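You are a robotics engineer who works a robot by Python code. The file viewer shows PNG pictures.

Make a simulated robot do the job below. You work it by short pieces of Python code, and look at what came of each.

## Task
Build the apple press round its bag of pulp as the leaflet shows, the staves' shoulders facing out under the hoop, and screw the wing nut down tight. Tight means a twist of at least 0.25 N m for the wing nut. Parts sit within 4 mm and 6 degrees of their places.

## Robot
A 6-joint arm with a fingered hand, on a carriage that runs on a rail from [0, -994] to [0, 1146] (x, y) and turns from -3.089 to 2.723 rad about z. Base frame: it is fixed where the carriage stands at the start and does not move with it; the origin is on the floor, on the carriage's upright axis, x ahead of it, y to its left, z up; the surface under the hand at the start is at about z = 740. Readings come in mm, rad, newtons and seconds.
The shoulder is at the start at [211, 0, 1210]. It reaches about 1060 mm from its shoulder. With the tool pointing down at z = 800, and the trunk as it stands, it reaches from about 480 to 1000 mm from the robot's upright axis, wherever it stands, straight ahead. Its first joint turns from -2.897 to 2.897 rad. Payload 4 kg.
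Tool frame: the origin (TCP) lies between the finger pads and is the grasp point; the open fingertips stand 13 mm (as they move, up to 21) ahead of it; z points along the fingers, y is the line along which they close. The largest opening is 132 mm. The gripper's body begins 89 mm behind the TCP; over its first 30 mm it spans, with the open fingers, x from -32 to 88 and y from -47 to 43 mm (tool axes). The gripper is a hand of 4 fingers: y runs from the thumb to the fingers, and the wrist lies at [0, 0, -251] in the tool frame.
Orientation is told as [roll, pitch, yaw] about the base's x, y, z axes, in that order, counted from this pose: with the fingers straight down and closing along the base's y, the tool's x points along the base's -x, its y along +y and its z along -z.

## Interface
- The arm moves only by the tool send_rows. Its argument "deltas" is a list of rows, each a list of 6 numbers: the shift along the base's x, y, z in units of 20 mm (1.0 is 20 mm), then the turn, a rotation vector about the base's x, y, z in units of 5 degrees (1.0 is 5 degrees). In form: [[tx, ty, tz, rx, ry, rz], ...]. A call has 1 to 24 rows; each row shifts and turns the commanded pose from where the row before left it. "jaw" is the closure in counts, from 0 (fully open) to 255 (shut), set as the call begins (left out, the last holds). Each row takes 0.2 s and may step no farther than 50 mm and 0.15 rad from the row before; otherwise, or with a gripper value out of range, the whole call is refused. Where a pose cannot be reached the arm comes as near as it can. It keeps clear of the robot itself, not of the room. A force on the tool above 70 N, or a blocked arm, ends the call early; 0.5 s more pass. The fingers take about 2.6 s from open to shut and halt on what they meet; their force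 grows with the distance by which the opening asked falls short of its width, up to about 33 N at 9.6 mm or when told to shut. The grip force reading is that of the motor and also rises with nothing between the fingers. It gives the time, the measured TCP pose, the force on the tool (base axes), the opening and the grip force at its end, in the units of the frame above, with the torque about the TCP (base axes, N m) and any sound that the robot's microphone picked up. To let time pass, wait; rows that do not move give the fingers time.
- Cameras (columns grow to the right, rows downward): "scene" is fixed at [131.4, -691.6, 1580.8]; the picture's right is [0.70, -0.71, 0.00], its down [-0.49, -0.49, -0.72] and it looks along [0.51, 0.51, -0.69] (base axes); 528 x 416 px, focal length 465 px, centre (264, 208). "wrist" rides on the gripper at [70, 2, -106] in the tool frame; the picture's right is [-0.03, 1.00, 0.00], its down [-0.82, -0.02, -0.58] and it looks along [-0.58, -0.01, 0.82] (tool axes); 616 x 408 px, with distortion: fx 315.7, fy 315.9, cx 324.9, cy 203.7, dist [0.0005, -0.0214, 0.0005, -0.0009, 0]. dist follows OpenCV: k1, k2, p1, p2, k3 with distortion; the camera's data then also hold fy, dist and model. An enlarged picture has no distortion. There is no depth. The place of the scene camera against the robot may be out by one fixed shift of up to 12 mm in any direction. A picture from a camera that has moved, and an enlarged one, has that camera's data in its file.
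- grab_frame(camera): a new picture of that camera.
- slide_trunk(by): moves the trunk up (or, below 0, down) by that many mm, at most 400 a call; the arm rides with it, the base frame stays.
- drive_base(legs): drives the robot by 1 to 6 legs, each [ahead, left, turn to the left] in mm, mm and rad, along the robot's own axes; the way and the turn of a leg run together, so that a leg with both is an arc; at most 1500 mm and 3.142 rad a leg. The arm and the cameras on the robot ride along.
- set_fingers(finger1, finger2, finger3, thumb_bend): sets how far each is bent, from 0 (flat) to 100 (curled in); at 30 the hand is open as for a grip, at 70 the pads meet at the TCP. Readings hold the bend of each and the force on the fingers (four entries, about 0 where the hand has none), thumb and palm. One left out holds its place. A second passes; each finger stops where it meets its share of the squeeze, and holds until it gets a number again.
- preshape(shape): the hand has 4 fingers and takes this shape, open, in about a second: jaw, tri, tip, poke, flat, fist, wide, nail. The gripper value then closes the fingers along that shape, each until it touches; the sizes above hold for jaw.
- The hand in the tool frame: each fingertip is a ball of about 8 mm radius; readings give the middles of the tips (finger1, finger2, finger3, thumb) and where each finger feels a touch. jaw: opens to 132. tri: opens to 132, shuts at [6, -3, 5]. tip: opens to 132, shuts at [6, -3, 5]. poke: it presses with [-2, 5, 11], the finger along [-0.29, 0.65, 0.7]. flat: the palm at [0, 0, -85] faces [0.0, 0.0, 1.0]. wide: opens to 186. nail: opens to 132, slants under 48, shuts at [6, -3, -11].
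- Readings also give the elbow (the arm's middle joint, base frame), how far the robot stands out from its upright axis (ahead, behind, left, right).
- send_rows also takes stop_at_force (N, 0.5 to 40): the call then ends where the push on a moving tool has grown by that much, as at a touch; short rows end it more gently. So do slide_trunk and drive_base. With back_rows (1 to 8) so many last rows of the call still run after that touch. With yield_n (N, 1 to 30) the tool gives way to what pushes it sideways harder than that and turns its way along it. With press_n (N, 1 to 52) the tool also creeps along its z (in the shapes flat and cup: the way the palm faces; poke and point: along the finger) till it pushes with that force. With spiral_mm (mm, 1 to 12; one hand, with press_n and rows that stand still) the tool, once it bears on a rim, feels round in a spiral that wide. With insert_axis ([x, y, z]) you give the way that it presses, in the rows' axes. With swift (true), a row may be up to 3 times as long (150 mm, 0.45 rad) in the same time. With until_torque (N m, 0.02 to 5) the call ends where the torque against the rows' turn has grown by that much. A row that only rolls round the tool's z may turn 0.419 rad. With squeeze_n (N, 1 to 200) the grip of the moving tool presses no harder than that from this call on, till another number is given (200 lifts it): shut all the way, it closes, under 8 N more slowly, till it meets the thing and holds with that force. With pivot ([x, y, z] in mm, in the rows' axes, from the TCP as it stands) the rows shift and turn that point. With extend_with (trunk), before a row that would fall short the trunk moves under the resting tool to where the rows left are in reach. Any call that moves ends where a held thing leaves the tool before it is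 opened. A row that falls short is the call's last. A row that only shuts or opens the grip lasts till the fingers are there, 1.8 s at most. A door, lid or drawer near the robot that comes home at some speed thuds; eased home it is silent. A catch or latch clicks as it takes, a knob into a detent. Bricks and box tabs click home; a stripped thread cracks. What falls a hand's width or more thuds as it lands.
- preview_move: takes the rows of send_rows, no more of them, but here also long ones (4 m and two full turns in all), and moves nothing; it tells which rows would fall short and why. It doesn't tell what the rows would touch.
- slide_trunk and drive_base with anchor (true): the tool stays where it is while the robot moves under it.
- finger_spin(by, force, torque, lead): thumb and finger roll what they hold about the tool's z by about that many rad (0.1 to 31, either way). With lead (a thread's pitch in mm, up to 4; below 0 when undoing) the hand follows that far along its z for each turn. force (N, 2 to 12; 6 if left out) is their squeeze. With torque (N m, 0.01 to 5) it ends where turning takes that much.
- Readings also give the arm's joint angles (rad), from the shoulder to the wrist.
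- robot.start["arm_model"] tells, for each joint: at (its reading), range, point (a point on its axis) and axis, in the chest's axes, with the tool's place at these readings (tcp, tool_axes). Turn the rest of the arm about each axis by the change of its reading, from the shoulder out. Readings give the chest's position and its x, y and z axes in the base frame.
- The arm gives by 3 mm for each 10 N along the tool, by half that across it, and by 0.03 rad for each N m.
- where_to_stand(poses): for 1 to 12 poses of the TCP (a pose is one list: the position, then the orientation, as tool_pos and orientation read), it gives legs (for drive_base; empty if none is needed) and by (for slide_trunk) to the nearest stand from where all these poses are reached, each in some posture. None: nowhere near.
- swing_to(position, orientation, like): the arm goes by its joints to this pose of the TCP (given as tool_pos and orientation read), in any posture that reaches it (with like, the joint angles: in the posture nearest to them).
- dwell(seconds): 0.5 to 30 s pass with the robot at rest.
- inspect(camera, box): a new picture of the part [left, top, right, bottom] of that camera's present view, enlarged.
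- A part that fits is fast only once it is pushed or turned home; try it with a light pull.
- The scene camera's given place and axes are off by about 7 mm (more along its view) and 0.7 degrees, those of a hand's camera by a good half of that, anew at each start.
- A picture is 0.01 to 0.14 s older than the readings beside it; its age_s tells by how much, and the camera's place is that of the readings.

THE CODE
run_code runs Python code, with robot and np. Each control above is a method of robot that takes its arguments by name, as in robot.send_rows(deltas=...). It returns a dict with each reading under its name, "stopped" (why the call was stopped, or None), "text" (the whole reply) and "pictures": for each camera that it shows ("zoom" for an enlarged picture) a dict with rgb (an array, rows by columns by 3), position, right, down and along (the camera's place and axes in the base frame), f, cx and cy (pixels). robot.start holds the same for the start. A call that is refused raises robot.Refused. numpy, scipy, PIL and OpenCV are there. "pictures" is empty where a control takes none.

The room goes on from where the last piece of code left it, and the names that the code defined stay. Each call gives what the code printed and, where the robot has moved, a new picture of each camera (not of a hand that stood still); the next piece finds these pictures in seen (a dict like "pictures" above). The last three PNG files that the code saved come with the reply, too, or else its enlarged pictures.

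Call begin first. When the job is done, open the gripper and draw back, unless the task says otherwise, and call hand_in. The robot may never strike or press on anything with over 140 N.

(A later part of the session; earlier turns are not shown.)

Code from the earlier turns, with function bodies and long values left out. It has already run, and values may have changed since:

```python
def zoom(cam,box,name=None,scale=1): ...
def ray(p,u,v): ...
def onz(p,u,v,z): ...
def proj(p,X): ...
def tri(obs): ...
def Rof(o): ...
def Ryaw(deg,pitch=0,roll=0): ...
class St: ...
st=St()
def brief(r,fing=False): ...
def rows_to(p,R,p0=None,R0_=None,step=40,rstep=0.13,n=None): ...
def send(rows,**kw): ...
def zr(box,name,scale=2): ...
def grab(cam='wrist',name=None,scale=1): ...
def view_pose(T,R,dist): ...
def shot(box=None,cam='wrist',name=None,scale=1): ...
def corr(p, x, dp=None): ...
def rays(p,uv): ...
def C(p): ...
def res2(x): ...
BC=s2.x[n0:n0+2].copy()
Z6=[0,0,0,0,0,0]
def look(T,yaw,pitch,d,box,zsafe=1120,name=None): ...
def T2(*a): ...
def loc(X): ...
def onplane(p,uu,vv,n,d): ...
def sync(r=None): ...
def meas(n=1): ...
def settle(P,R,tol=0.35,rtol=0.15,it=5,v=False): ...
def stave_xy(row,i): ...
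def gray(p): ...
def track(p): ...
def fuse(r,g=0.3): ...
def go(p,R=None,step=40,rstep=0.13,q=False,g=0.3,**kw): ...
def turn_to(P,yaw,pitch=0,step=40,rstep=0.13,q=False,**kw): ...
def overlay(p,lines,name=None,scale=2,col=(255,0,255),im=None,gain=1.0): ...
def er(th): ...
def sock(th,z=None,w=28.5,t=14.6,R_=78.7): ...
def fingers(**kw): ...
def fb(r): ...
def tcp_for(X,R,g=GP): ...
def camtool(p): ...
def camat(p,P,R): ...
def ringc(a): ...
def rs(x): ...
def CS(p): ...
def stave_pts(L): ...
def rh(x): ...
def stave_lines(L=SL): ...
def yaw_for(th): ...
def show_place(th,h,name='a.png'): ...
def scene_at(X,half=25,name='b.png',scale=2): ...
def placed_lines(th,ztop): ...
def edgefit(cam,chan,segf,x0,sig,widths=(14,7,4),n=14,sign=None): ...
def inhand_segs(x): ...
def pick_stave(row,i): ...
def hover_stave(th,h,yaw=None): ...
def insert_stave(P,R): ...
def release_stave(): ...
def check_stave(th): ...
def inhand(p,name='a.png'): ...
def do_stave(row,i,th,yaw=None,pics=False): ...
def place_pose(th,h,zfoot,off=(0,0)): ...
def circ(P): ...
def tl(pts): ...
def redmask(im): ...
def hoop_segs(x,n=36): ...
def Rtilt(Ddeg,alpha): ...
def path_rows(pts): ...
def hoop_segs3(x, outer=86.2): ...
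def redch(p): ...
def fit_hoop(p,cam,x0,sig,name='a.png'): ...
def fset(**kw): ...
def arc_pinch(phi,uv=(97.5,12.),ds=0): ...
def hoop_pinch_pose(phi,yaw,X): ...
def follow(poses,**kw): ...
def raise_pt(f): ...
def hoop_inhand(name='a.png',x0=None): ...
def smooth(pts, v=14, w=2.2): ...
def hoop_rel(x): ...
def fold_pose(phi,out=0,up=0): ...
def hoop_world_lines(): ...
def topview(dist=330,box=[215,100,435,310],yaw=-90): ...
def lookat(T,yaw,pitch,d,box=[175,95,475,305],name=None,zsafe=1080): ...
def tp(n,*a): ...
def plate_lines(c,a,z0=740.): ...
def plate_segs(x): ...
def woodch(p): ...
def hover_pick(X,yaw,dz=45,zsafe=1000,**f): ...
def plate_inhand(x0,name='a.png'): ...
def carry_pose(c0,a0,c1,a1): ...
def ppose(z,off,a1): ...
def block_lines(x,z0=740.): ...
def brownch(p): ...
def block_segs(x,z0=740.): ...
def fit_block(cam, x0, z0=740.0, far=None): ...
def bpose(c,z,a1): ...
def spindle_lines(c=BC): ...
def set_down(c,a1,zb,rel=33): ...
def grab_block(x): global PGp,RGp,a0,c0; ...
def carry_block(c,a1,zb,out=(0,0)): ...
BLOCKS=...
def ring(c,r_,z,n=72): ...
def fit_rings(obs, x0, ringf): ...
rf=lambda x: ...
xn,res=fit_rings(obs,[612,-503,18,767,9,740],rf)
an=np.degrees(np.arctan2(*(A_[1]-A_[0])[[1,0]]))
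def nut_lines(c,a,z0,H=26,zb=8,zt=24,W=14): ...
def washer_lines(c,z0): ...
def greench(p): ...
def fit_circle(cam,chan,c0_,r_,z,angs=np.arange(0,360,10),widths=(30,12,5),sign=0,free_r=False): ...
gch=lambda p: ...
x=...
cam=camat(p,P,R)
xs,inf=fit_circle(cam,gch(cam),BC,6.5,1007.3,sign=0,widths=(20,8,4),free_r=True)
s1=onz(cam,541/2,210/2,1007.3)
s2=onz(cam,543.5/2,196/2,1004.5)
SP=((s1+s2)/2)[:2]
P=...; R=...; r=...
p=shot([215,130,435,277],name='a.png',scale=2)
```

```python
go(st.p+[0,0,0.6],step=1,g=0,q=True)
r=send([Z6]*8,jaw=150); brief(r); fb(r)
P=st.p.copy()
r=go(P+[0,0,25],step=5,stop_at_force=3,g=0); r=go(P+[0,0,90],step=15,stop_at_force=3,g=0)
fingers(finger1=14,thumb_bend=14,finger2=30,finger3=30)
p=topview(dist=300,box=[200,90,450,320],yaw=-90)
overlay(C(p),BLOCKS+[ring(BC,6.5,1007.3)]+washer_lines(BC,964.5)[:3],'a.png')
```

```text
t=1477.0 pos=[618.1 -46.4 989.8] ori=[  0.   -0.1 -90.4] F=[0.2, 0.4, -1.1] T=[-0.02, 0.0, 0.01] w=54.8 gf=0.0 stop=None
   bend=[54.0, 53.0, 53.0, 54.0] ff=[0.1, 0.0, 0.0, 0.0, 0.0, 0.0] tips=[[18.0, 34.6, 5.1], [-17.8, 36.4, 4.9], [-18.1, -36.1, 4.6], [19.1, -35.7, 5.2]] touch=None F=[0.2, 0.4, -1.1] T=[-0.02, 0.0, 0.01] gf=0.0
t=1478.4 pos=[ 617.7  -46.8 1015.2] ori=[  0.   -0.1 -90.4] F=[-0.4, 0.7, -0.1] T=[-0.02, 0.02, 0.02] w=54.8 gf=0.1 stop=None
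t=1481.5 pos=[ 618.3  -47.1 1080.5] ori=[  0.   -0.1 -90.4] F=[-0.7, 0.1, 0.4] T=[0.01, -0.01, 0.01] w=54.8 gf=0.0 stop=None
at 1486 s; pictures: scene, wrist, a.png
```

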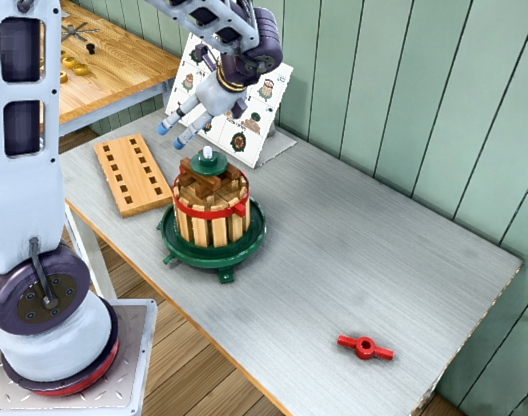

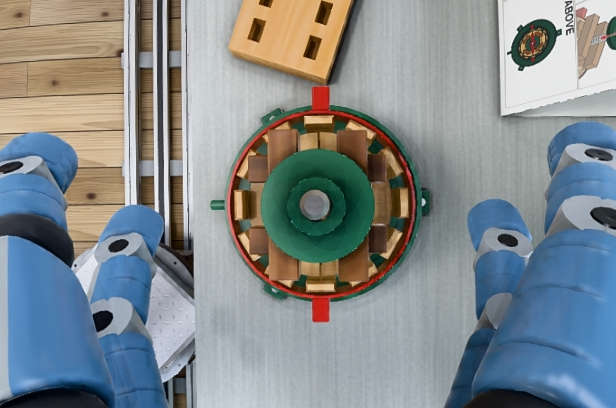

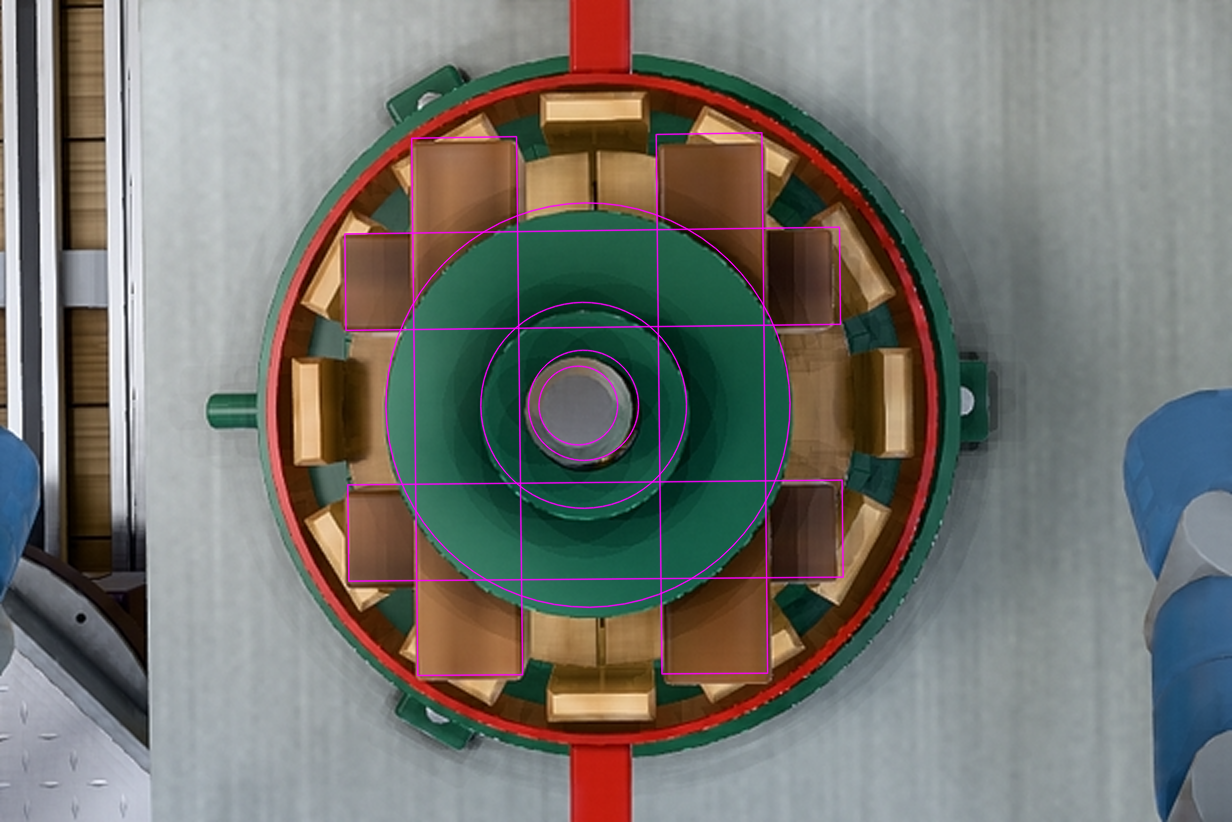

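```python
go([st.p[0],st.p[1],1130],q=True)
cn=xn[:2].copy(); yaw=an; R=Ryaw(yaw); P=tcp_for(np.r_[cn,757.0],R)
turn_to([P[0],P[1],1080],yaw,0,q=True)
r=send([Z6]*8,jaw=150,squeeze_n=24)
go(P+[0,0,120],R,q=True,step=30); r=go(P+[0,0,45],R,step=12,stop_at_force=3)
p=shot([195,70,455,243]); cam=camat(p,P+[0,0,45],R)
rch=lambda p:p['rgb'].astype(float)[...,0]
x,inf=fit_circle(cam,rch(cam),cn,9.5,765.6,sign=1,free_r=True); print(np.round(x,2),inf)
overlay(cam,nut_lines(x[:2],an,739.5),'a.png',gain=1.3)
```

```text
t=1497.0 pos=[ 614.3 -495.9  805.4] ori=[ -0.2  -0.1 -64.7] F=[0.5, -0.2, 0.1] T=[-0.04, -0.03, 0.01] w=53.4 gf=0.2 stop=None
[ 620.3 -511.7    9.7] (36, 0.06)
at 1498 s; pictures: scene, wrist, a.png
```

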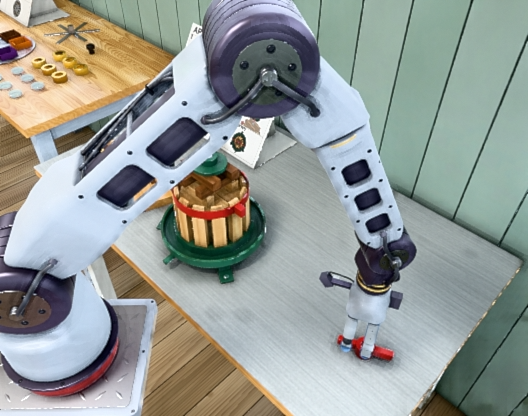

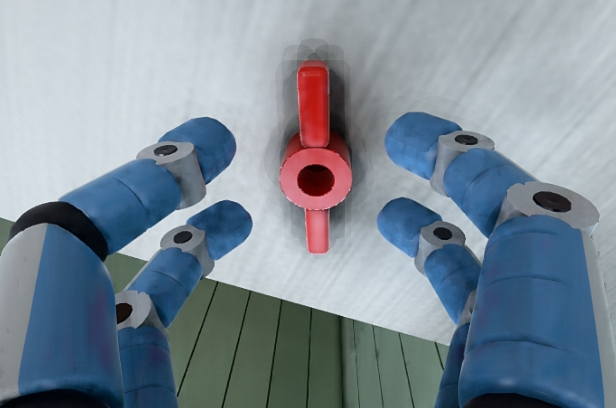

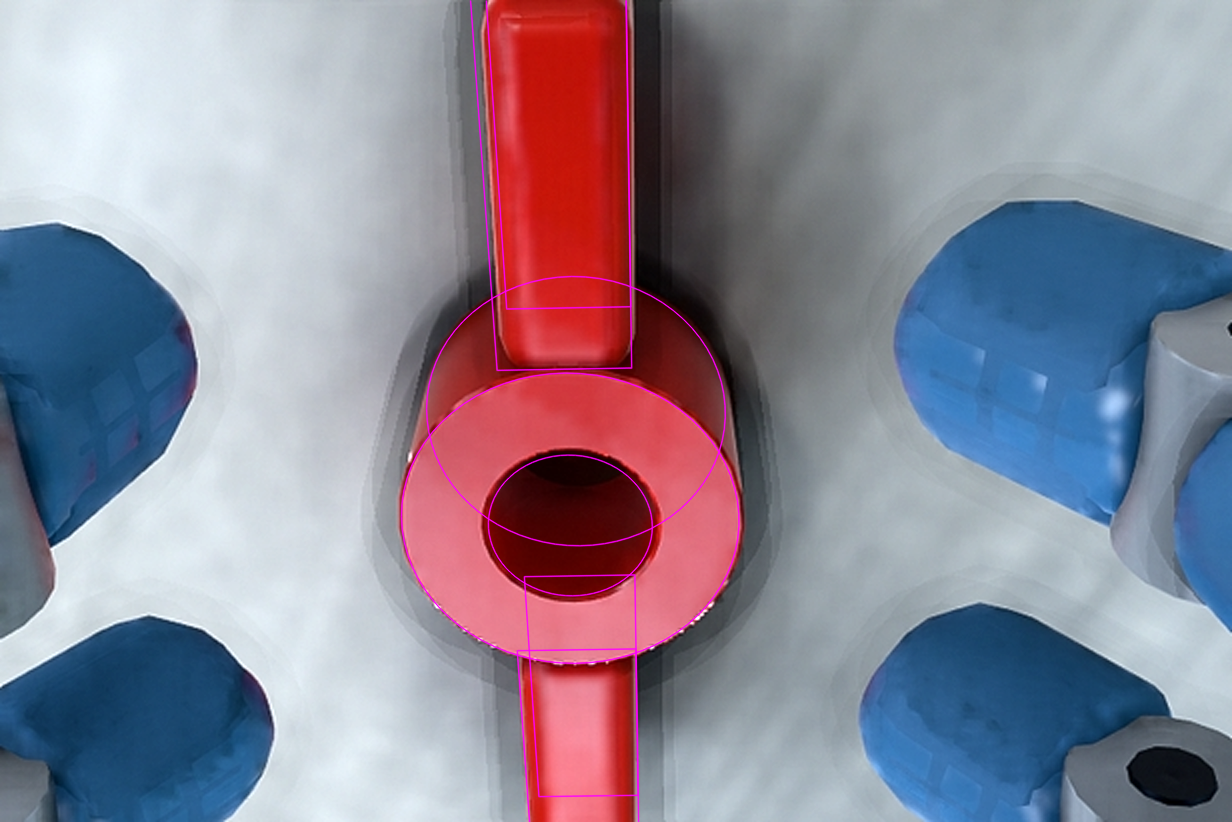

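```python
cn=x[:2].copy(); an2=an-0.6; R=Ryaw(an2); st.yaw=an2; P=tcp_for(np.r_[cn,757.0],R)
r=go(P+[0,0,10],R,step=8,stop_at_force=3); r=go(P,R,step=3,stop_at_force=2.5)
r=send([Z6]*3,jaw=255,squeeze_n=24); r=robot.dwell(seconds=1.0); brief(r); fb(r)
PGp,RGp=st.p.copy(),st.R.copy()
p=shot([195,100,455,273]); cam=camat(p,PGp,RGp)
x,inf=fit_circle(cam,rch(cam),cn,9.7,765.6,sign=1,free_r=True); print(np.round(x,2),inf)
overlay(cam,nut_lines(x[:2],an2,739.5),'a.png',gain=1.3)
```

```text
t=1499.4 pos=[ 612.6 -495.   769.6] ori=[  0.3   0.1 -65.2] F=[0.9, 0.4, -1.0] T=[0.03, 0.0, 0.02] w=53.4 gf=0.0 stop=None
t=1500.6 pos=[ 611.9 -495.6  760.4] ori=[  0.3   0.1 -65.2] F=[-0.4, -0.7, -0.4] T=[0.0, 0.03, 0.03] w=53.4 gf=0.1 stop=None
t=1504.0 pos=[ 612.  -495.7  760. ] ori=[  0.3   0.1 -65.2] F=[0.5, -0.5, -0.3] T=[0.0, -0.01, 0.02] w=17.4 gf=23.7 stop=None
   bend=[67.0, 60.0, 61.0, 68.0] ff=[22.5, 20.5, 20.6, 0.0, 22.3, 0.0] tips=[[17.4, 13.3, 5.0], [-17.7, 24.6, 3.5], [-18.0, -23.5, 5.3], [18.3, -10.2, 4.1]] touch=[[18.2, 7.9, 5.0], [-17.6, 20.2, 4.2], [-18.2, -17.5, 6.0], [18.5, -6.5, 4.5]] F=[0.5, -0.5, -0.3] T=[0.0, -0.01, 0.02] gf=23.7
[ 621.2 -512.     9.8] (36, 0.05)
at 1505 s; pictures: scene, wrist, a.png
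```

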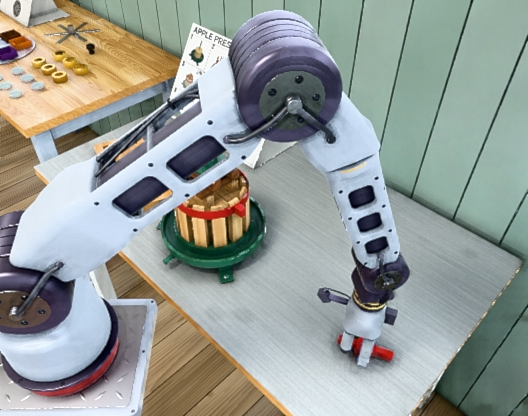

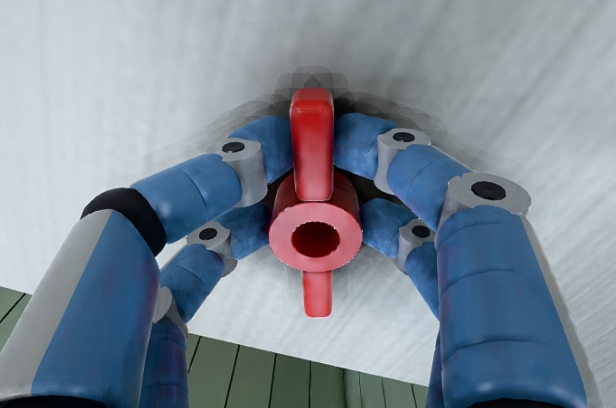

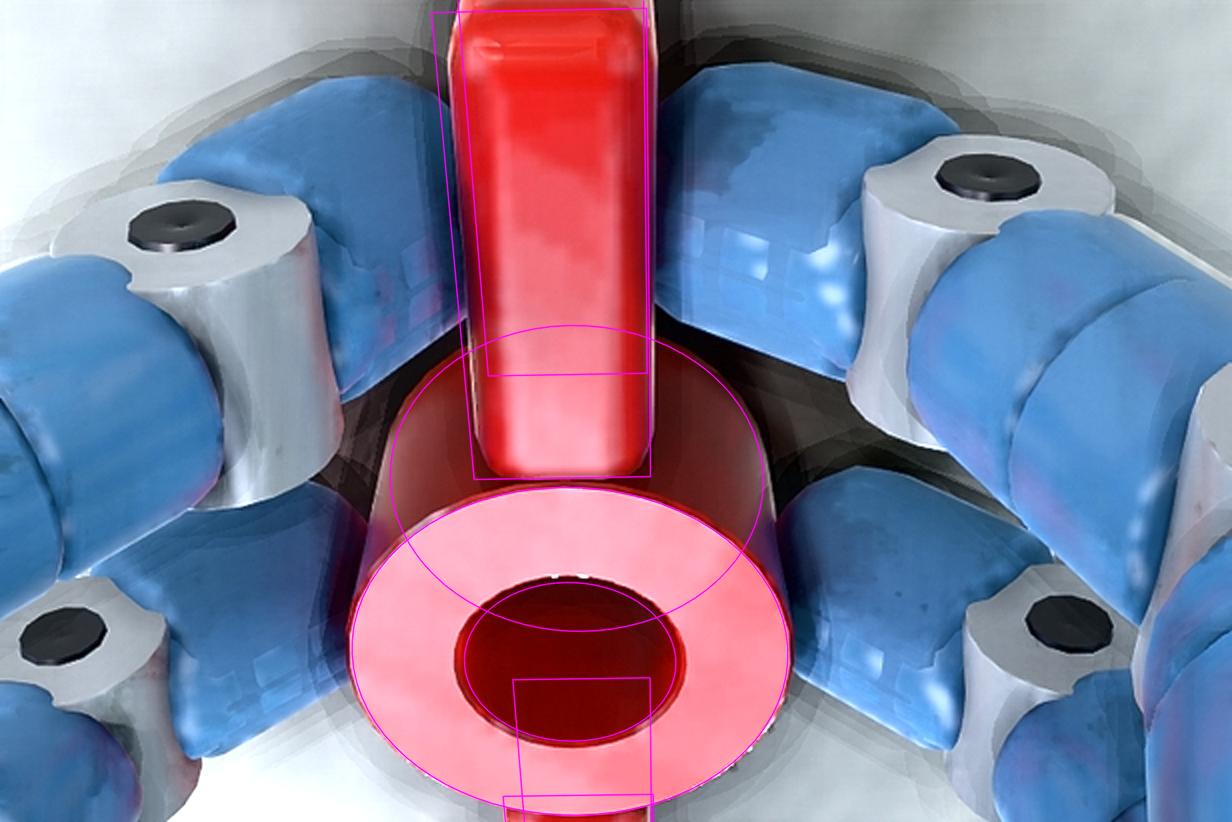

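```python
r=go(st.p+[0,0,10],step=3,g=0)
r=robot.dwell(seconds=1.5); fb(r); print(r['mean force'],r['tool_pos'],r['joint angles'])
p=shot([175,70,475,330]); cam=camat(p,PGp,RGp)
x,inf=fit_circle(cam,rch(cam),x[:2],9.7,765.6,sign=1,free_r=True,widths=(12,6,4)); print(np.round(x,2),inf)
overlay(cam,nut_lines(x[:2],an2-1.0,739.5),'a.png',gain=1.1)
NUT0=p
print(robot.start['arm_model'])
```

```text
t=1505.8 pos=[ 613.5 -495.2  772.3] ori=[ -0.2   0.2 -65.1] F=[0.0, -0.2, -2.5] T=[0.03, 0.03, 0.01] w=17.4 gf=23.6 stop=None
   bend=[67.0, 60.0, 61.0, 68.0] ff=[22.8, 20.4, 20.6, 0.1, 22.5, 0.0] tips=[[17.4, 13.3, 5.0], [-17.7, 24.6, 3.5], [-18.0, -23.5, 5.3], [18.3, -10.2, 4.1]] touch=[[18.2, 8.5, 5.7], [-17.2, 19.6, 3.7], [-18.2, -18.0, 4.8], [18.3, -6.4, 4.1]] F=[-0.8, 0.9, -2.8] T=[0.06, 0.04, -0.02] gf=23.8
[0.15, 0.0, -2.88] [613.6, -495.2, 772.1] [1.422, 0.805, 0.0, 1.948, -0.007, 0.393, -1.044]
[ 621.1 -512.     9.7] (36, 0.07)
{'at': [0.76149, 0.66829, 0.0, 1.20323, 0.0, 1.27008, -2.33228], 'range': [[-2.86234, 2.86234], [-1.46608, 2.05949], [0.0, 0.0], [0.03491, 2.56563], [-2.86234, 2.86234], [-2.00713, 2.00713], [-3.00197, 3.00197]], 'point': [[0.0, 0.0, -162.5], [0.0, 0.0, 0.0], [57.1, -54.4, 99.8], [212.9, -203.0, 308.0], [304.7, -290.4, 310.6], [481.5, -458.9, 234.9], [481.5, -458.9, 164.9]], 'axis': [[0.0, 0.0, -1.0], [0.69, 0.7239, 0.0], [0.0, 0.0, 0.0], [0.69, 0.7239, 0.0], [0.6914, -0.659, -0.2962], [0.6899, 0.7239, -0.0001], [0.0, 0.0, -1.0]], 'slides': [False, False, False, False, False, False, False], 'tcp': [481.5, -458.9, -16.5], 'tool_axes': [[-1.0, -0.0001, 0.0], [-0.0001, 1.0, 0.0], [0.0, 0.0, -1.0]]}
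at 1508 s; pictures: scene, wrist, a.png
```

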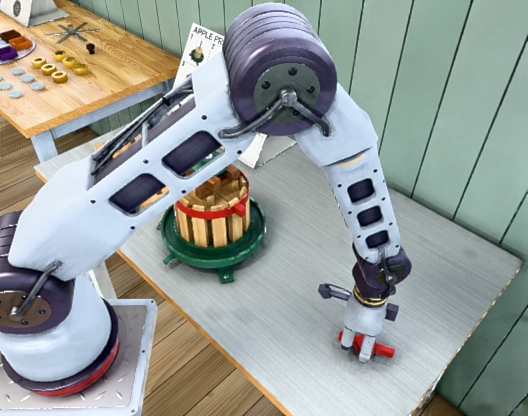

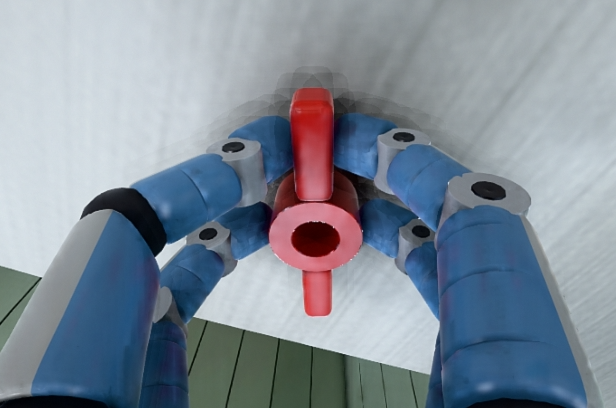

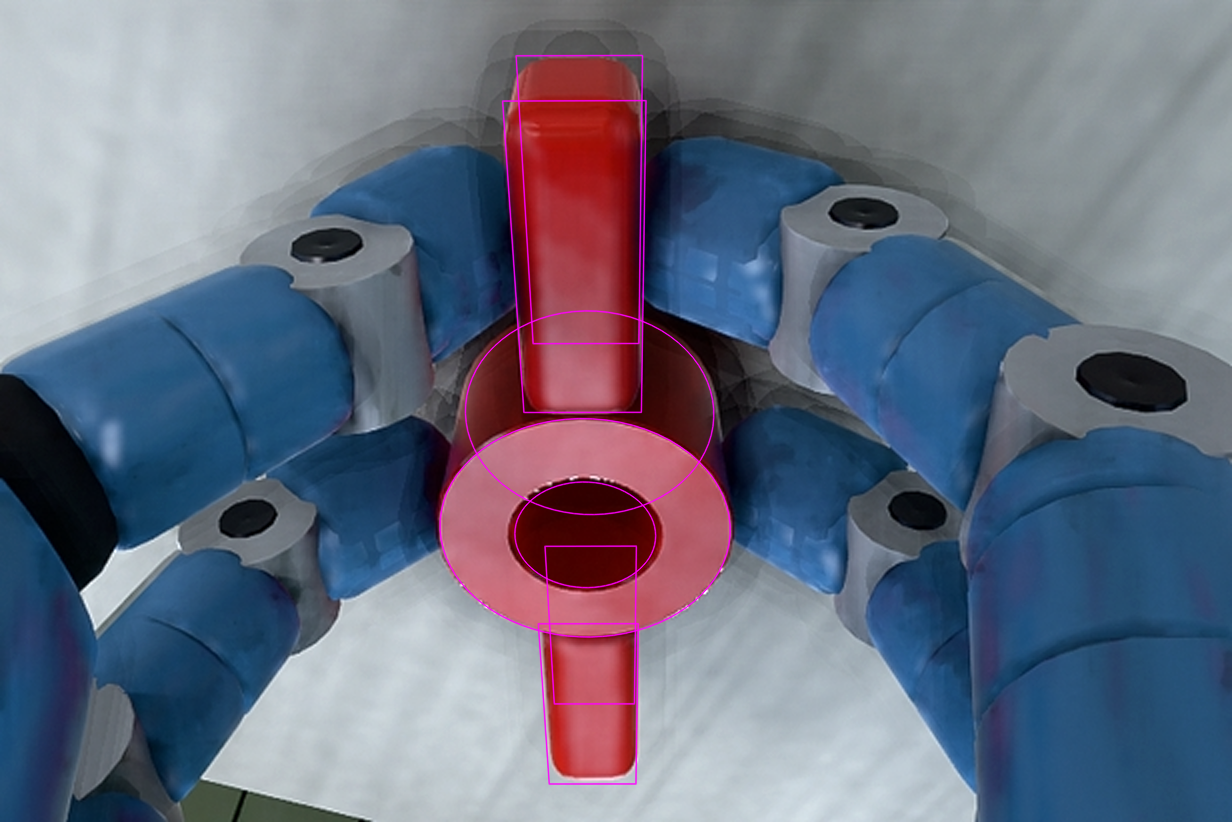

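```python
c0=np.array([x[0],x[1],739.5]); YG=st.yaw
NT_=RGp.T@(c0-PGp); print('nut bottom centre in tool',NT_)
def npose(c,z,yaw):
    R=Ryaw(yaw); return np.r_[c[0],c[1],z]-R@NT_,R
go(st.p+[0,0,60],step=12,q=True)
go([610,-380,950],step=22,q=True)
r=turn_to([610,-270,1075],-20,0,step=22,rstep=0.1,q=True)
P,R=npose(np.array(BC)+[0,62],1050,90)
r=turn_to(P,90,0,step=20,rstep=0.1)
P,R=npose(np.array(BC)+[0,62],1022,90); go(P,R,step=8)
r=robot.dwell(seconds=0.6); fb(r); print(r['joint angles'])
p=shot([235,0,415,120]); cam=camat(p,P,R)
overlay(cam,[ring(BC,6.1,1007.3),ring(BC,9,1004.5)],'a.png')
```

```text
nut bottom centre in tool [-18.6   0.9  21.3]
t=1517.5 pos=[ 617.2  -19.3 1070.8] ori=[-0.2 -0.2 90. ] F=[0.7, -0.1, -1.6] T=[-0.05, 0.0, -0.03] w=17.1 gf=24.0 stop=None
t=1518.9 pos=[ 618.3  -21.2 1044.4] ori=[ 0.2  0.3 89.9] F=[0.4, 0.0, -2.8] T=[-0.07, 0.03, 0.0] w=17.1 gf=23.9 stop=None
   bend=[67.0, 60.0, 61.0, 68.0] ff=[21.7, 21.1, 21.2, 0.0, 21.6, 0.1] tips=[[17.4, 13.3, 5.0], [-18.3, 23.7, 4.6], [-18.0, -23.5, 5.3], [17.9, -11.0, 4.9]] touch=[[17.9, 7.9, 5.1], [-19.0, 19.7, 3.9], [-18.3, -18.1, 4.3], [18.1, -6.2, 5.4]] F=[0.2, -0.8, -1.4] T=[-0.07, 0.03, 0.0] gf=23.4
[0.403, 0.236, 0.0, 1.993, -0.005, 0.92, -2.735]
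at 1520 s; pictures: scene, wrist, a.png
```

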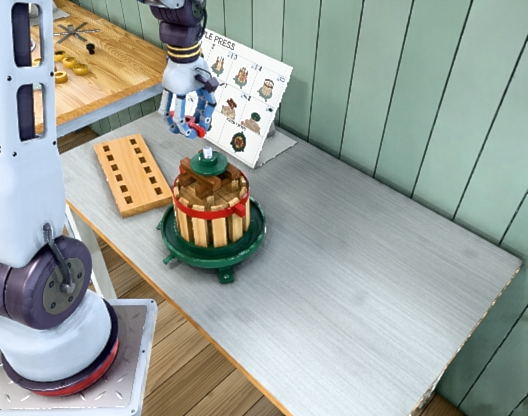

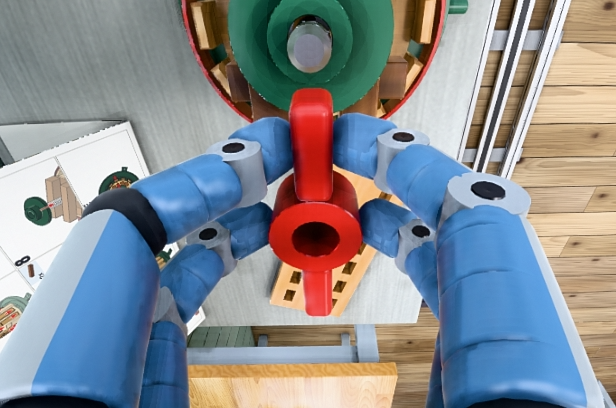

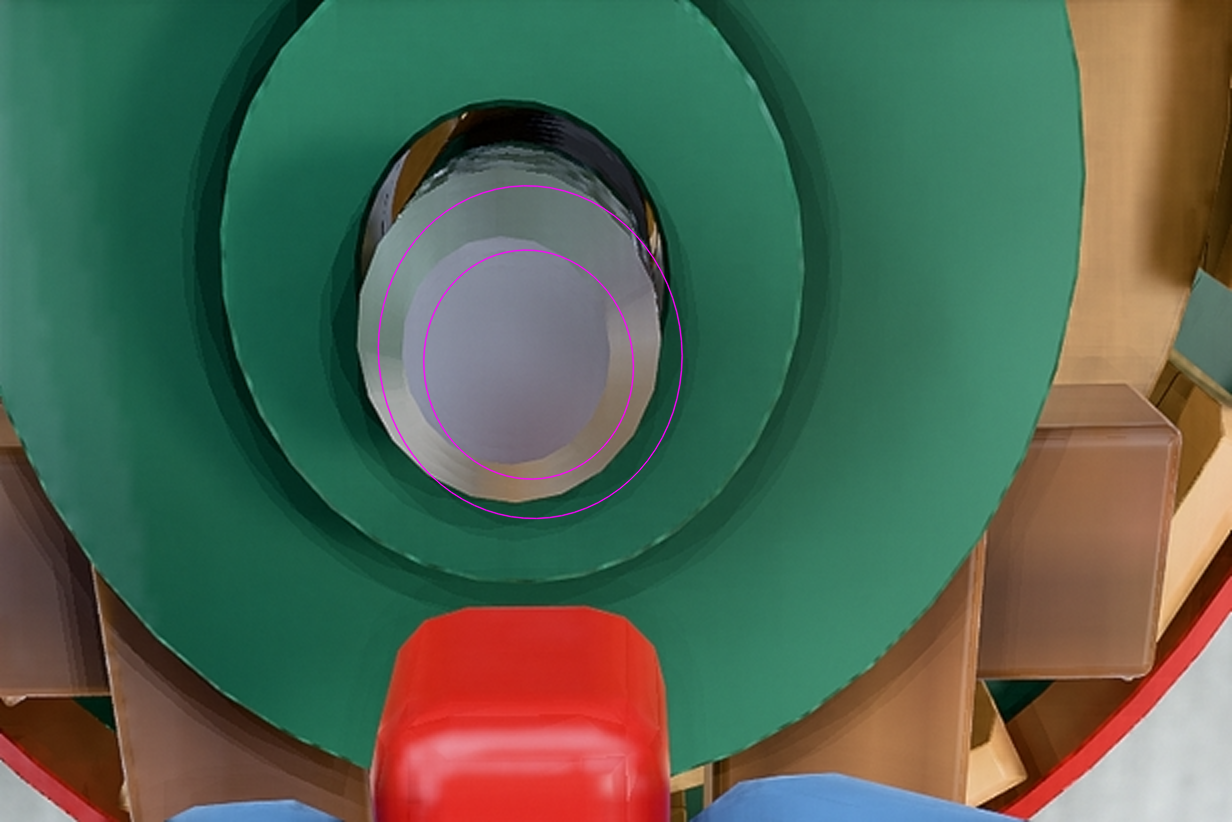

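```python
s1=onz(cam,506.5/2,350/2,1007.3); s2=onz(cam,510/2,335/2,1004.5); print(s1,s2,SP)
p2=shot([175,70,475,330]); cm=camat(p2,PGp,RGp)
x,inf=fit_circle(cm,rch(cm),c0[:2],9.7,765.6,sign=1,free_r=True,widths=(12,6,4)); print(np.round(x,2),inf,c0)
c0=np.array([x[0],x[1],739.5]); NT_=RGp.T@(c0-PGp); print(NT_)
SP2=((s1+s2)/2)[:2]*0.6+SP*0.4; print(SP2)
P,R=npose(SP2,1022,90); go(P,R,step=10,g=0)
for z in [1012,1008,1006,1004.5,1003,1001.5,1000,998.5,997]:
    P,R=npose(SP2,z,90); r=go(P,R,step=2,stop_at_force=3,g=0,q=True); s=r['stopped']
    r=robot.dwell(seconds=0.6); print(z,r['tool_pos'],r['mean force'],r['wrist_torque'],bool(s),r.get('sound'))
    if s or r['mean force'][2]>-1.0: break
zN=z
p=shot([215,130,435,277],name='a.png',scale=2)
```

```text
[ 618.4  -64.7 1007.3] [ 618.3  -65.1 1004.5] [618.1 -64.2]
[ 621.  -511.7    9.4] (36, 0.08) [ 621.1 -512.   739.5]
[-18.3   0.9  21.3]
[618.3 -64.6]
t=1522.1 pos=[ 619.6  -81.8 1043.4] ori=[ 0.2  0.2 89.9] F=[0.2, -0.1, -2.6] T=[-0.04, -0.03, 0.0] w=17.2 gf=24.1 stop=None
1012 [618.8, -81.9, 1033.1] [0.2, 0.09, -2.99] [-0.04, -0.02, -0.02] False None
1008 [618.4, -83.2, 1029.5] [0.16, 0.15, -2.84] [-0.05, -0.01, 0.0] False None
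1006 [618.0, -83.1, 1026.9] [0.14, 0.0, -2.88] [-0.03, 0.02, 0.04] False None
1004.5 [619.5, -83.6, 1025.7] [-0.52, 1.28, -2.83] [-0.03, -0.02, -0.04] False None
1003 [619.2, -82.2, 1026.1] [-0.42, 0.29, -2.17] [-0.01, 0.0, 0.01] False None
t=1529.8 pos=[ 619.6  -83.3 1024.1] ori=[ 0.2 -0.1 89.9] F=[-0.2, 0.0, -3.3] T=[0.1, 0.04, 0.01] w=17.2 gf=23.9 stop=stopped in row 1: the force on the tool changed by as much as was asked; the commanded pose now lies on the row's line, as far along as the tool got
1001.5 [619.6, -83.3, 1024.1] [-0.41, -0.27, -4.02] [0.05, 0.0, 0.01] True None
at 1531 s; pictures: scene, wrist, a.png
```

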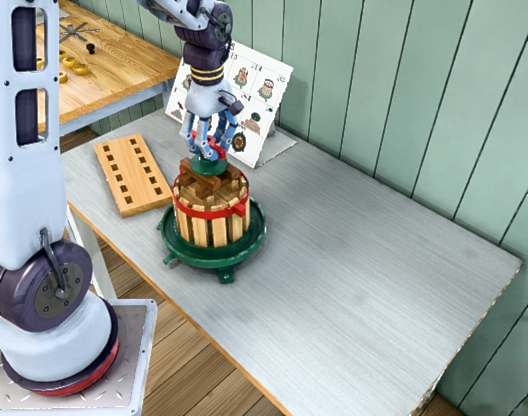

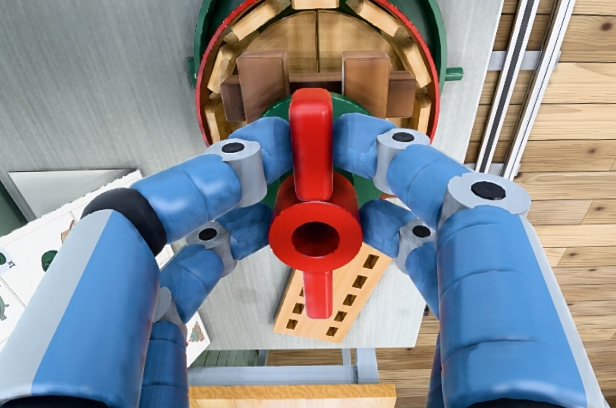

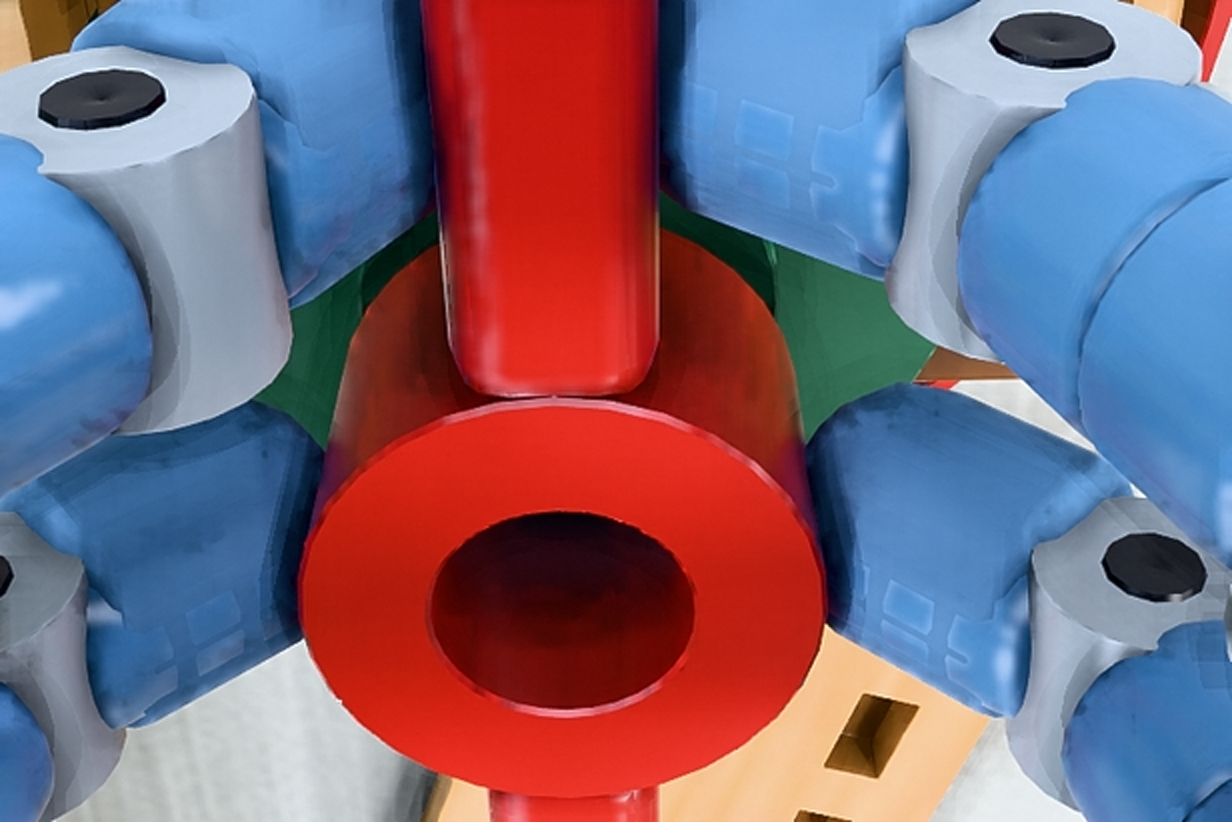

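```python
class NS: pass
nt=NS(); nt.c=(st.p+st.R@NT_)[:2].copy(); nt.z=(st.p+st.R@NT_)[2]; nt.yaw=90.; nt.total=0.; nt.log=[]
print(nt.c,nt.z)
def screw(deg,step=7.5,ut=0.2,W=2.9,adapt=True):
    n=int(np.ceil(abs(deg)/step)); rows=[]; pa,Ra=st.p.copy(),st.R.copy()
    for i in range(1,n+1):
        d=deg*i/n; pb,Rb_=npose(nt.c,nt.z-4*d/360,nt.yaw-d); rows+=rows_to(pb,Rb_,pa,Ra,step=40,rstep=0.145); pa,Ra=pb,Rb_
    r=send(rows,until_torque=ut); s=r['stopped']; T1=r['wrist_torque']; F1=r['ft_force']
    done=deg
    if s:
        y=np.degrees(r['orientation'][2]); done=(nt.yaw-y+90)%360-90; print('STOP',s,r['text'])
    nt.yaw-=done; nt.z-=4*done/360; nt.total+=done; st.yaw=nt.yaw; st.Rd=Ryaw(nt.yaw)
    r=robot.dwell(seconds=0.6); st.last=r; F=np.array(r['mean force']); T=np.array(r['wrist_torque'])
    arm=st.R@NT_; Tn=T-np.cross(arm/1000,F)
    print(f"tot={nt.total:.0f} yaw={nt.yaw:.0f} z={nt.z:.2f} tcp={r['tool_pos']} Fend={F1} Tend={T1[2]} F={F} Tnut={np.round(Tn,2)} q7={r['joint angles'][6]} ff={r['finger forces'][:5]} snd={r.get('sound')}")
    if adapt:
        nt.z+=np.clip((F[2]+W-1.0)/3.3*0.6,-0.8,0.8); nt.c+=np.clip(F[:2]/6.7*0.5,-0.4,0.4)
    return s,F,Tn
for k in range(4):
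    s,F,Tn=screw(15,step=5)
    if s or abs(F).max()>10: break
```

```text
[618.7 -64.9] 1002.8058960402636
tot=15 yaw=75 z=1002.64 tcp=[613.5, -82.2, 1022.4] Fend=[1.2, -0.3, -2.9] Tend=0.05 F=[ 0.9 -0.1 -3.5] Tnut=[ 0.1 -0.  -0. ] q7=-2.601 ff=[21.1, 23.6, 24.1, 0.1, 21.0] snd=None
tot=30 yaw=60 z=1002.19 tcp=[609.6, -81.4, 1023.7] Fend=[-0.2, -0.7, -3.2] Tend=0.05 F=[-1.5 -0.6 -3.2] Tnut=[ 0.1 -0.1  0. ] q7=-2.344 ff=[21.1, 24.2, 23.2, 0.1, 21.2] snd=None
tot=45 yaw=45 z=1001.78 tcp=[605.2, -77.9, 1022.7] Fend=[-1.5, -0.1, -3.6] Tend=0.04 F=[-0.9 -1.2 -3.2] Tnut=[ 0.1 -0.1  0. ] q7=-2.066 ff=[21.2, 23.9, 23.8, 0.1, 21.3] snd=None
tot=60 yaw=30 z=1001.37 tcp=[603.1, -74.3, 1023.6] Fend=[-3.8, -1.4, -2.8] Tend=0.07 F=[-3.4 -1.4 -3.3] Tnut=[ 0.1 -0.1 -0. ] q7=-1.794 ff=[21.1, 24.0, 23.4, 0.0, 21.4] snd=None
at 1537 s; pictures: scene, wrist
```

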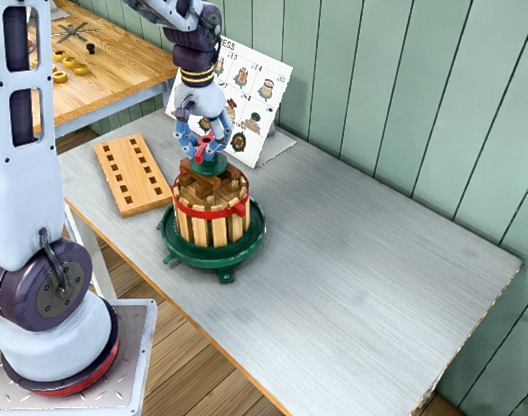

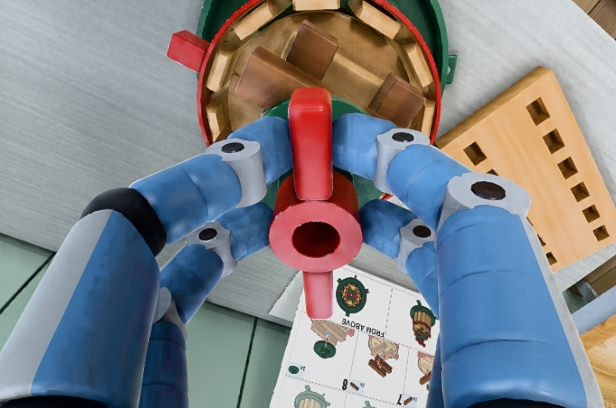

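```python
for k in range(13):
    s,F,Tn=screw(20,step=5)
    if s or abs(F).max()>10: break
print(nt.c)
p=shot([215,130,435,277],name='a.png',scale=2)
```

```text
tot=80 yaw=10 z=1000.90 tcp=[600.3, -67.3, 1022.4] Fend=[2.5, 1.9, -1.8] Tend=0.07 F=[ 2.   1.7 -3.2] Tnut=[ 0.1 -0.  -0. ] q7=-1.429 ff=[21.8, 23.3, 23.2, 0.0, 20.4] snd=None
tot=100 yaw=-10 z=1000.44 tcp=[601.0, -60.4, 1022.0] Fend=[-0.3, 0.1, -0.1] Tend=0.04 F=[-0.1 -0.  -0.1] Tnut=[ 0. -0.  0.] q7=-1.07 ff=[21.9, 22.6, 23.6, 0.0, 21.1] snd=None
tot=120 yaw=-30 z=1000.53 tcp=[602.1, -57.1, 1023.2] Fend=[1.3, -0.8, -1.6] Tend=0.06 F=[ 1.3  0.8 -3. ] Tnut=[-0.  -0.1 -0. ] q7=-0.702 ff=[22.0, 23.1, 22.8, 0.0, 20.6] snd=None
tot=140 yaw=-50 z=1000.11 tcp=[605.1, -49.2, 1022.4] Fend=[1.4, -1.5, -0.8] Tend=0.0 F=[ 0.3 -1.2 -0.4] Tnut=[ 0.1 -0.   0. ] q7=-0.346 ff=[21.6, 23.0, 23.0, 0.1, 21.8] snd=None
tot=160 yaw=-70 z=1000.16 tcp=[609.4, -47.7, 1021.4] Fend=[1.7, -0.7, 0.8] Tend=0.05 F=[ 1.3 -0.9  0.2] Tnut=[ 0.  -0.   0.1] q7=0.002 ff=[22.1, 23.2, 21.7, 0.0, 22.7] snd=None
tot=180 yaw=-90 z=1000.32 tcp=[616.8, -45.7, 1021.6] Fend=[-0.6, -1.0, -0.1] Tend=0.03 F=[-0.5  0.4 -0.1] Tnut=[-0.1 -0.   0. ] q7=0.349 ff=[22.2, 22.5, 22.5, 0.0, 22.5] snd=None
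tot=200 yaw=-110 z=1000.43 tcp=[623.3, -46.4, 1020.9] Fend=[-1.4, 0.5, -0.4] Tend=-0.03 F=[-1.5 -0.5 -0.4] Tnut=[-0.1 -0.   0. ] q7=0.693 ff=[22.0, 22.0, 23.0, 0.0, 22.7] snd=None
tot=220 yaw=-130 z=1000.48 tcp=[628.4, -49.2, 1021.5] Fend=[0.9, 1.4, -4.0] Tend=0.01 F=[ 0.2  1.  -3.5] Tnut=[-0.1  0.1  0. ] q7=1.031 ff=[21.9, 22.3, 22.4, 0.0, 22.3] snd=None
tot=240 yaw=-150 z=999.98 tcp=[633.5, -54.1, 1020.9] Fend=[-0.5, 0.1, -0.6] Tend=0.05 F=[-0.6 -0.3 -0.4] Tnut=[-0.1  0.1  0. ] q7=1.367 ff=[22.1, 22.8, 22.2, 0.0, 22.6] snd=None
tot=260 yaw=-170 z=1000.03 tcp=[635.9, -59.6, 1021.7] Fend=[-1.4, 0.2, 1.3] Tend=0.03 F=[-1.8 -0.2  0.2] Tnut=[-0. -0. -0.] q7=1.7 ff=[22.3, 22.8, 22.3, 0.0, 22.4] snd=None
tot=280 yaw=-190 z=1000.18 tcp=[635.7, -66.5, 1020.8] Fend=[-0.1, -0.2, 0.0] Tend=0.04 F=[-0.1 -1.1 -0.1] Tnut=[0.  0.  0.1] q7=2.028 ff=[23.0, 22.3, 22.2, 0.0, 22.3] snd=None
tot=300 yaw=-210 z=1000.28 tcp=[633.9, -72.7, 1021.0] Fend=[-1.4, 1.7, 0.4] Tend=-0.01 F=[-1.3  1.9  0.1] Tnut=[-0.  0.  0.] q7=2.37 ff=[22.9, 21.9, 22.7, 0.0, 22.5] snd=None
tot=320 yaw=-230 z=1000.42 tcp=[629.8, -77.7, 1019.7] Fend=[0.3, 3.0, -3.2] Tend=-0.01 F=[ 0.8  2.8 -3.3] Tnut=[0.  0.1 0.1] q7=2.717 ff=[22.4, 20.9, 23.1, 0.0, 22.6] snd=None
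[618.3 -64.9]
at 1560 s; pictures: scene, wrist, a.png
```

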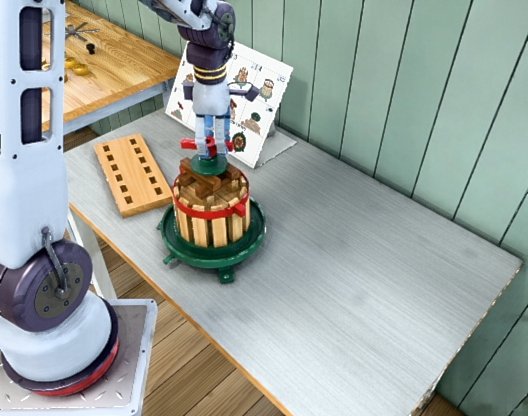

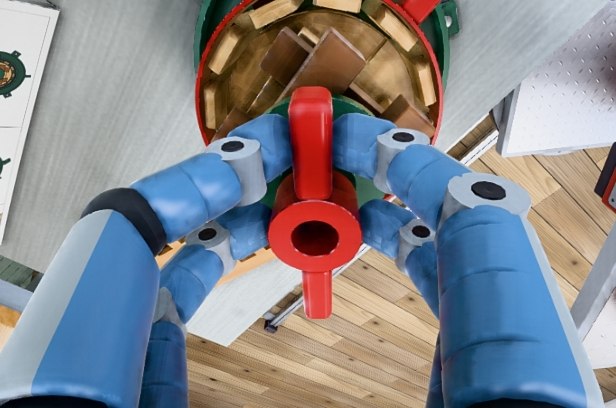

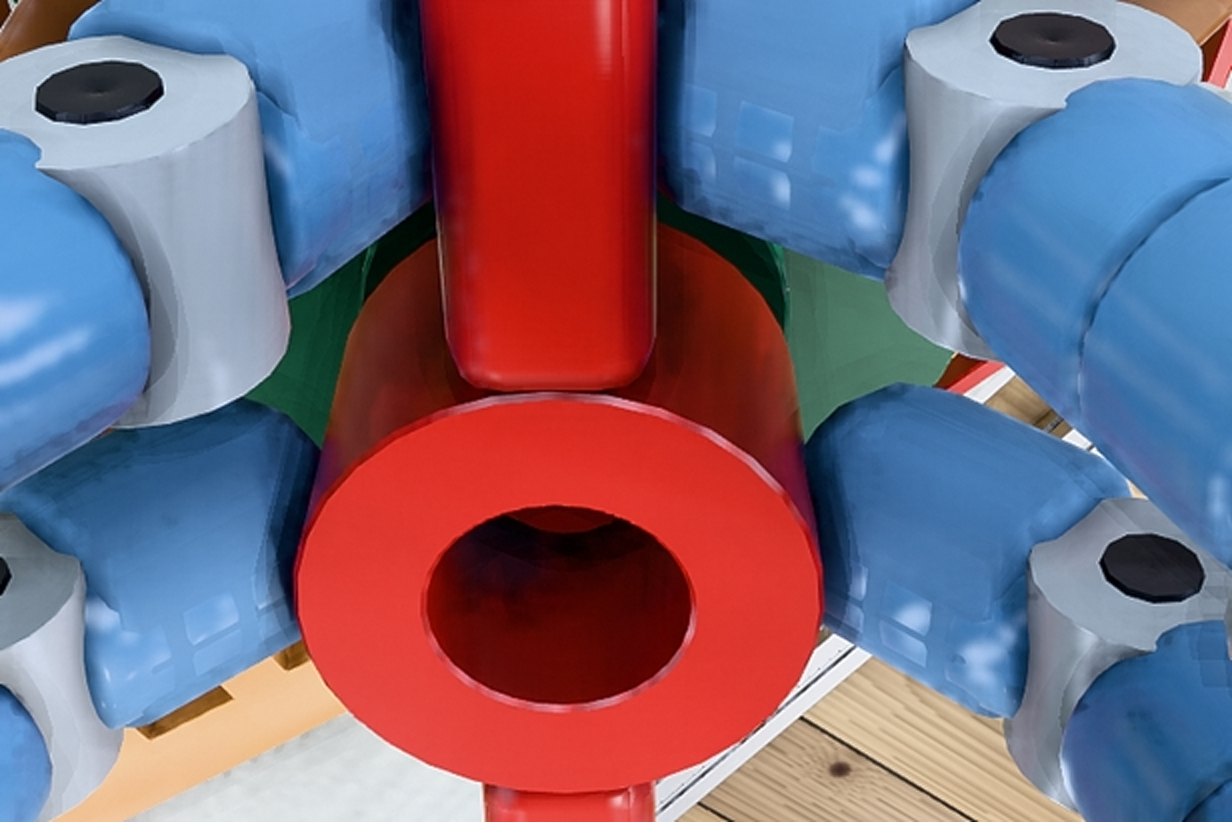

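```python
P0=st.p.copy()
for dz in [1,2,3]:
    r=go(P0+[0,0,dz],step=1,g=0,q=True); r=robot.dwell(seconds=0.6); print(dz,r['tool_pos'],r['mean force'],r['wrist_torque'])
    if r['mean force'][2]<-7: break
r=go(P0+[0,0,-0.7],step=1,g=0,q=True); r=robot.dwell(seconds=0.6); print(r['tool_pos'],r['mean force'],r['wrist_torque'])
```

```text
1 [630.1, -77.9, 1019.8] [-1.3, 2.24, -2.93] [0.1, 0.02, -0.05]
2 [630.1, -77.8, 1019.9] [-0.87, 1.13, -5.58] [0.07, 0.02, -0.01]
3 [630.1, -77.8, 1020.0] [-0.29, 0.22, -8.97] [0.05, -0.01, -0.04]
[630.3, -77.9, 1019.7] [-3.31, 1.62, -1.42] [0.05, 0.07, -0.04]
at 1565 s; pictures: scene, wrist
```

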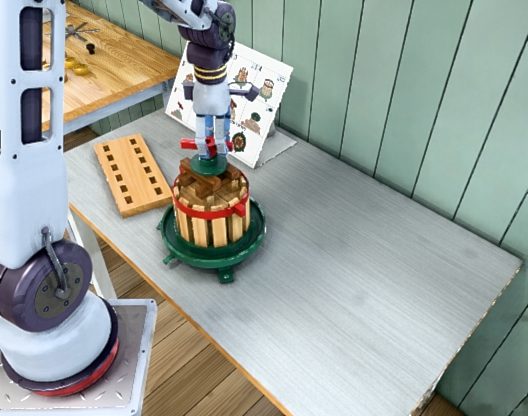

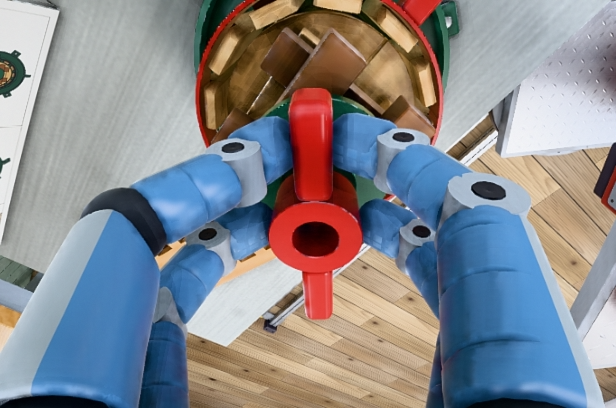

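```python
nt.z=998.9; nt.c=np.array([618.2,-64.6])
def rewind(deg=180):
    r=send([Z6]*7,jaw=150)
    P,R=npose(nt.c,nt.z+6,nt.yaw); r=go(P,R,step=3,stop_at_force=4,g=0,q=True); assert not r['stopped']
    P,R=npose(nt.c,nt.z+32,nt.yaw); r=go(P,R,step=12,g=0,q=True)
    n=int(np.ceil(deg/8)); rows=[]; pa,Ra=st.p.copy(),st.R.copy()
    for i in range(1,n+1):
        pb,Rb_=npose(nt.c,nt.z+32,nt.yaw+deg*i/n); rows+=rows_to(pb,Rb_,pa,Ra,step=40,rstep=0.145); pa,Ra=pb,Rb_
    r=send(rows); assert not r['stopped']
    nt.yaw+=deg; st.yaw=nt.yaw; st.Rd=Ryaw(nt.yaw); fuse(r)
    P,R=npose(nt.c,nt.z,nt.yaw); r=go(P,R,step=5,stop_at_force=3,g=0); assert not r['stopped']
    return P,R
P,R=rewind()
p=shot([175,70,475,330]); cam=camat(p,P,R)
overlay(cam,nut_lines(nt.c,nt.yaw-1,nt.z),'a.png',gain=1.1)
```

```text
t=1576.2 pos=[ 604.6  -49.3 1019.4] ori=[ -0.1   0.  -50.1] F=[-1.3, 0.9, 0.2] T=[0.01, -0.02, 0.01] w=54.5 gf=0.2 stop=None
at 1577 s; pictures: scene, wrist, a.png
```

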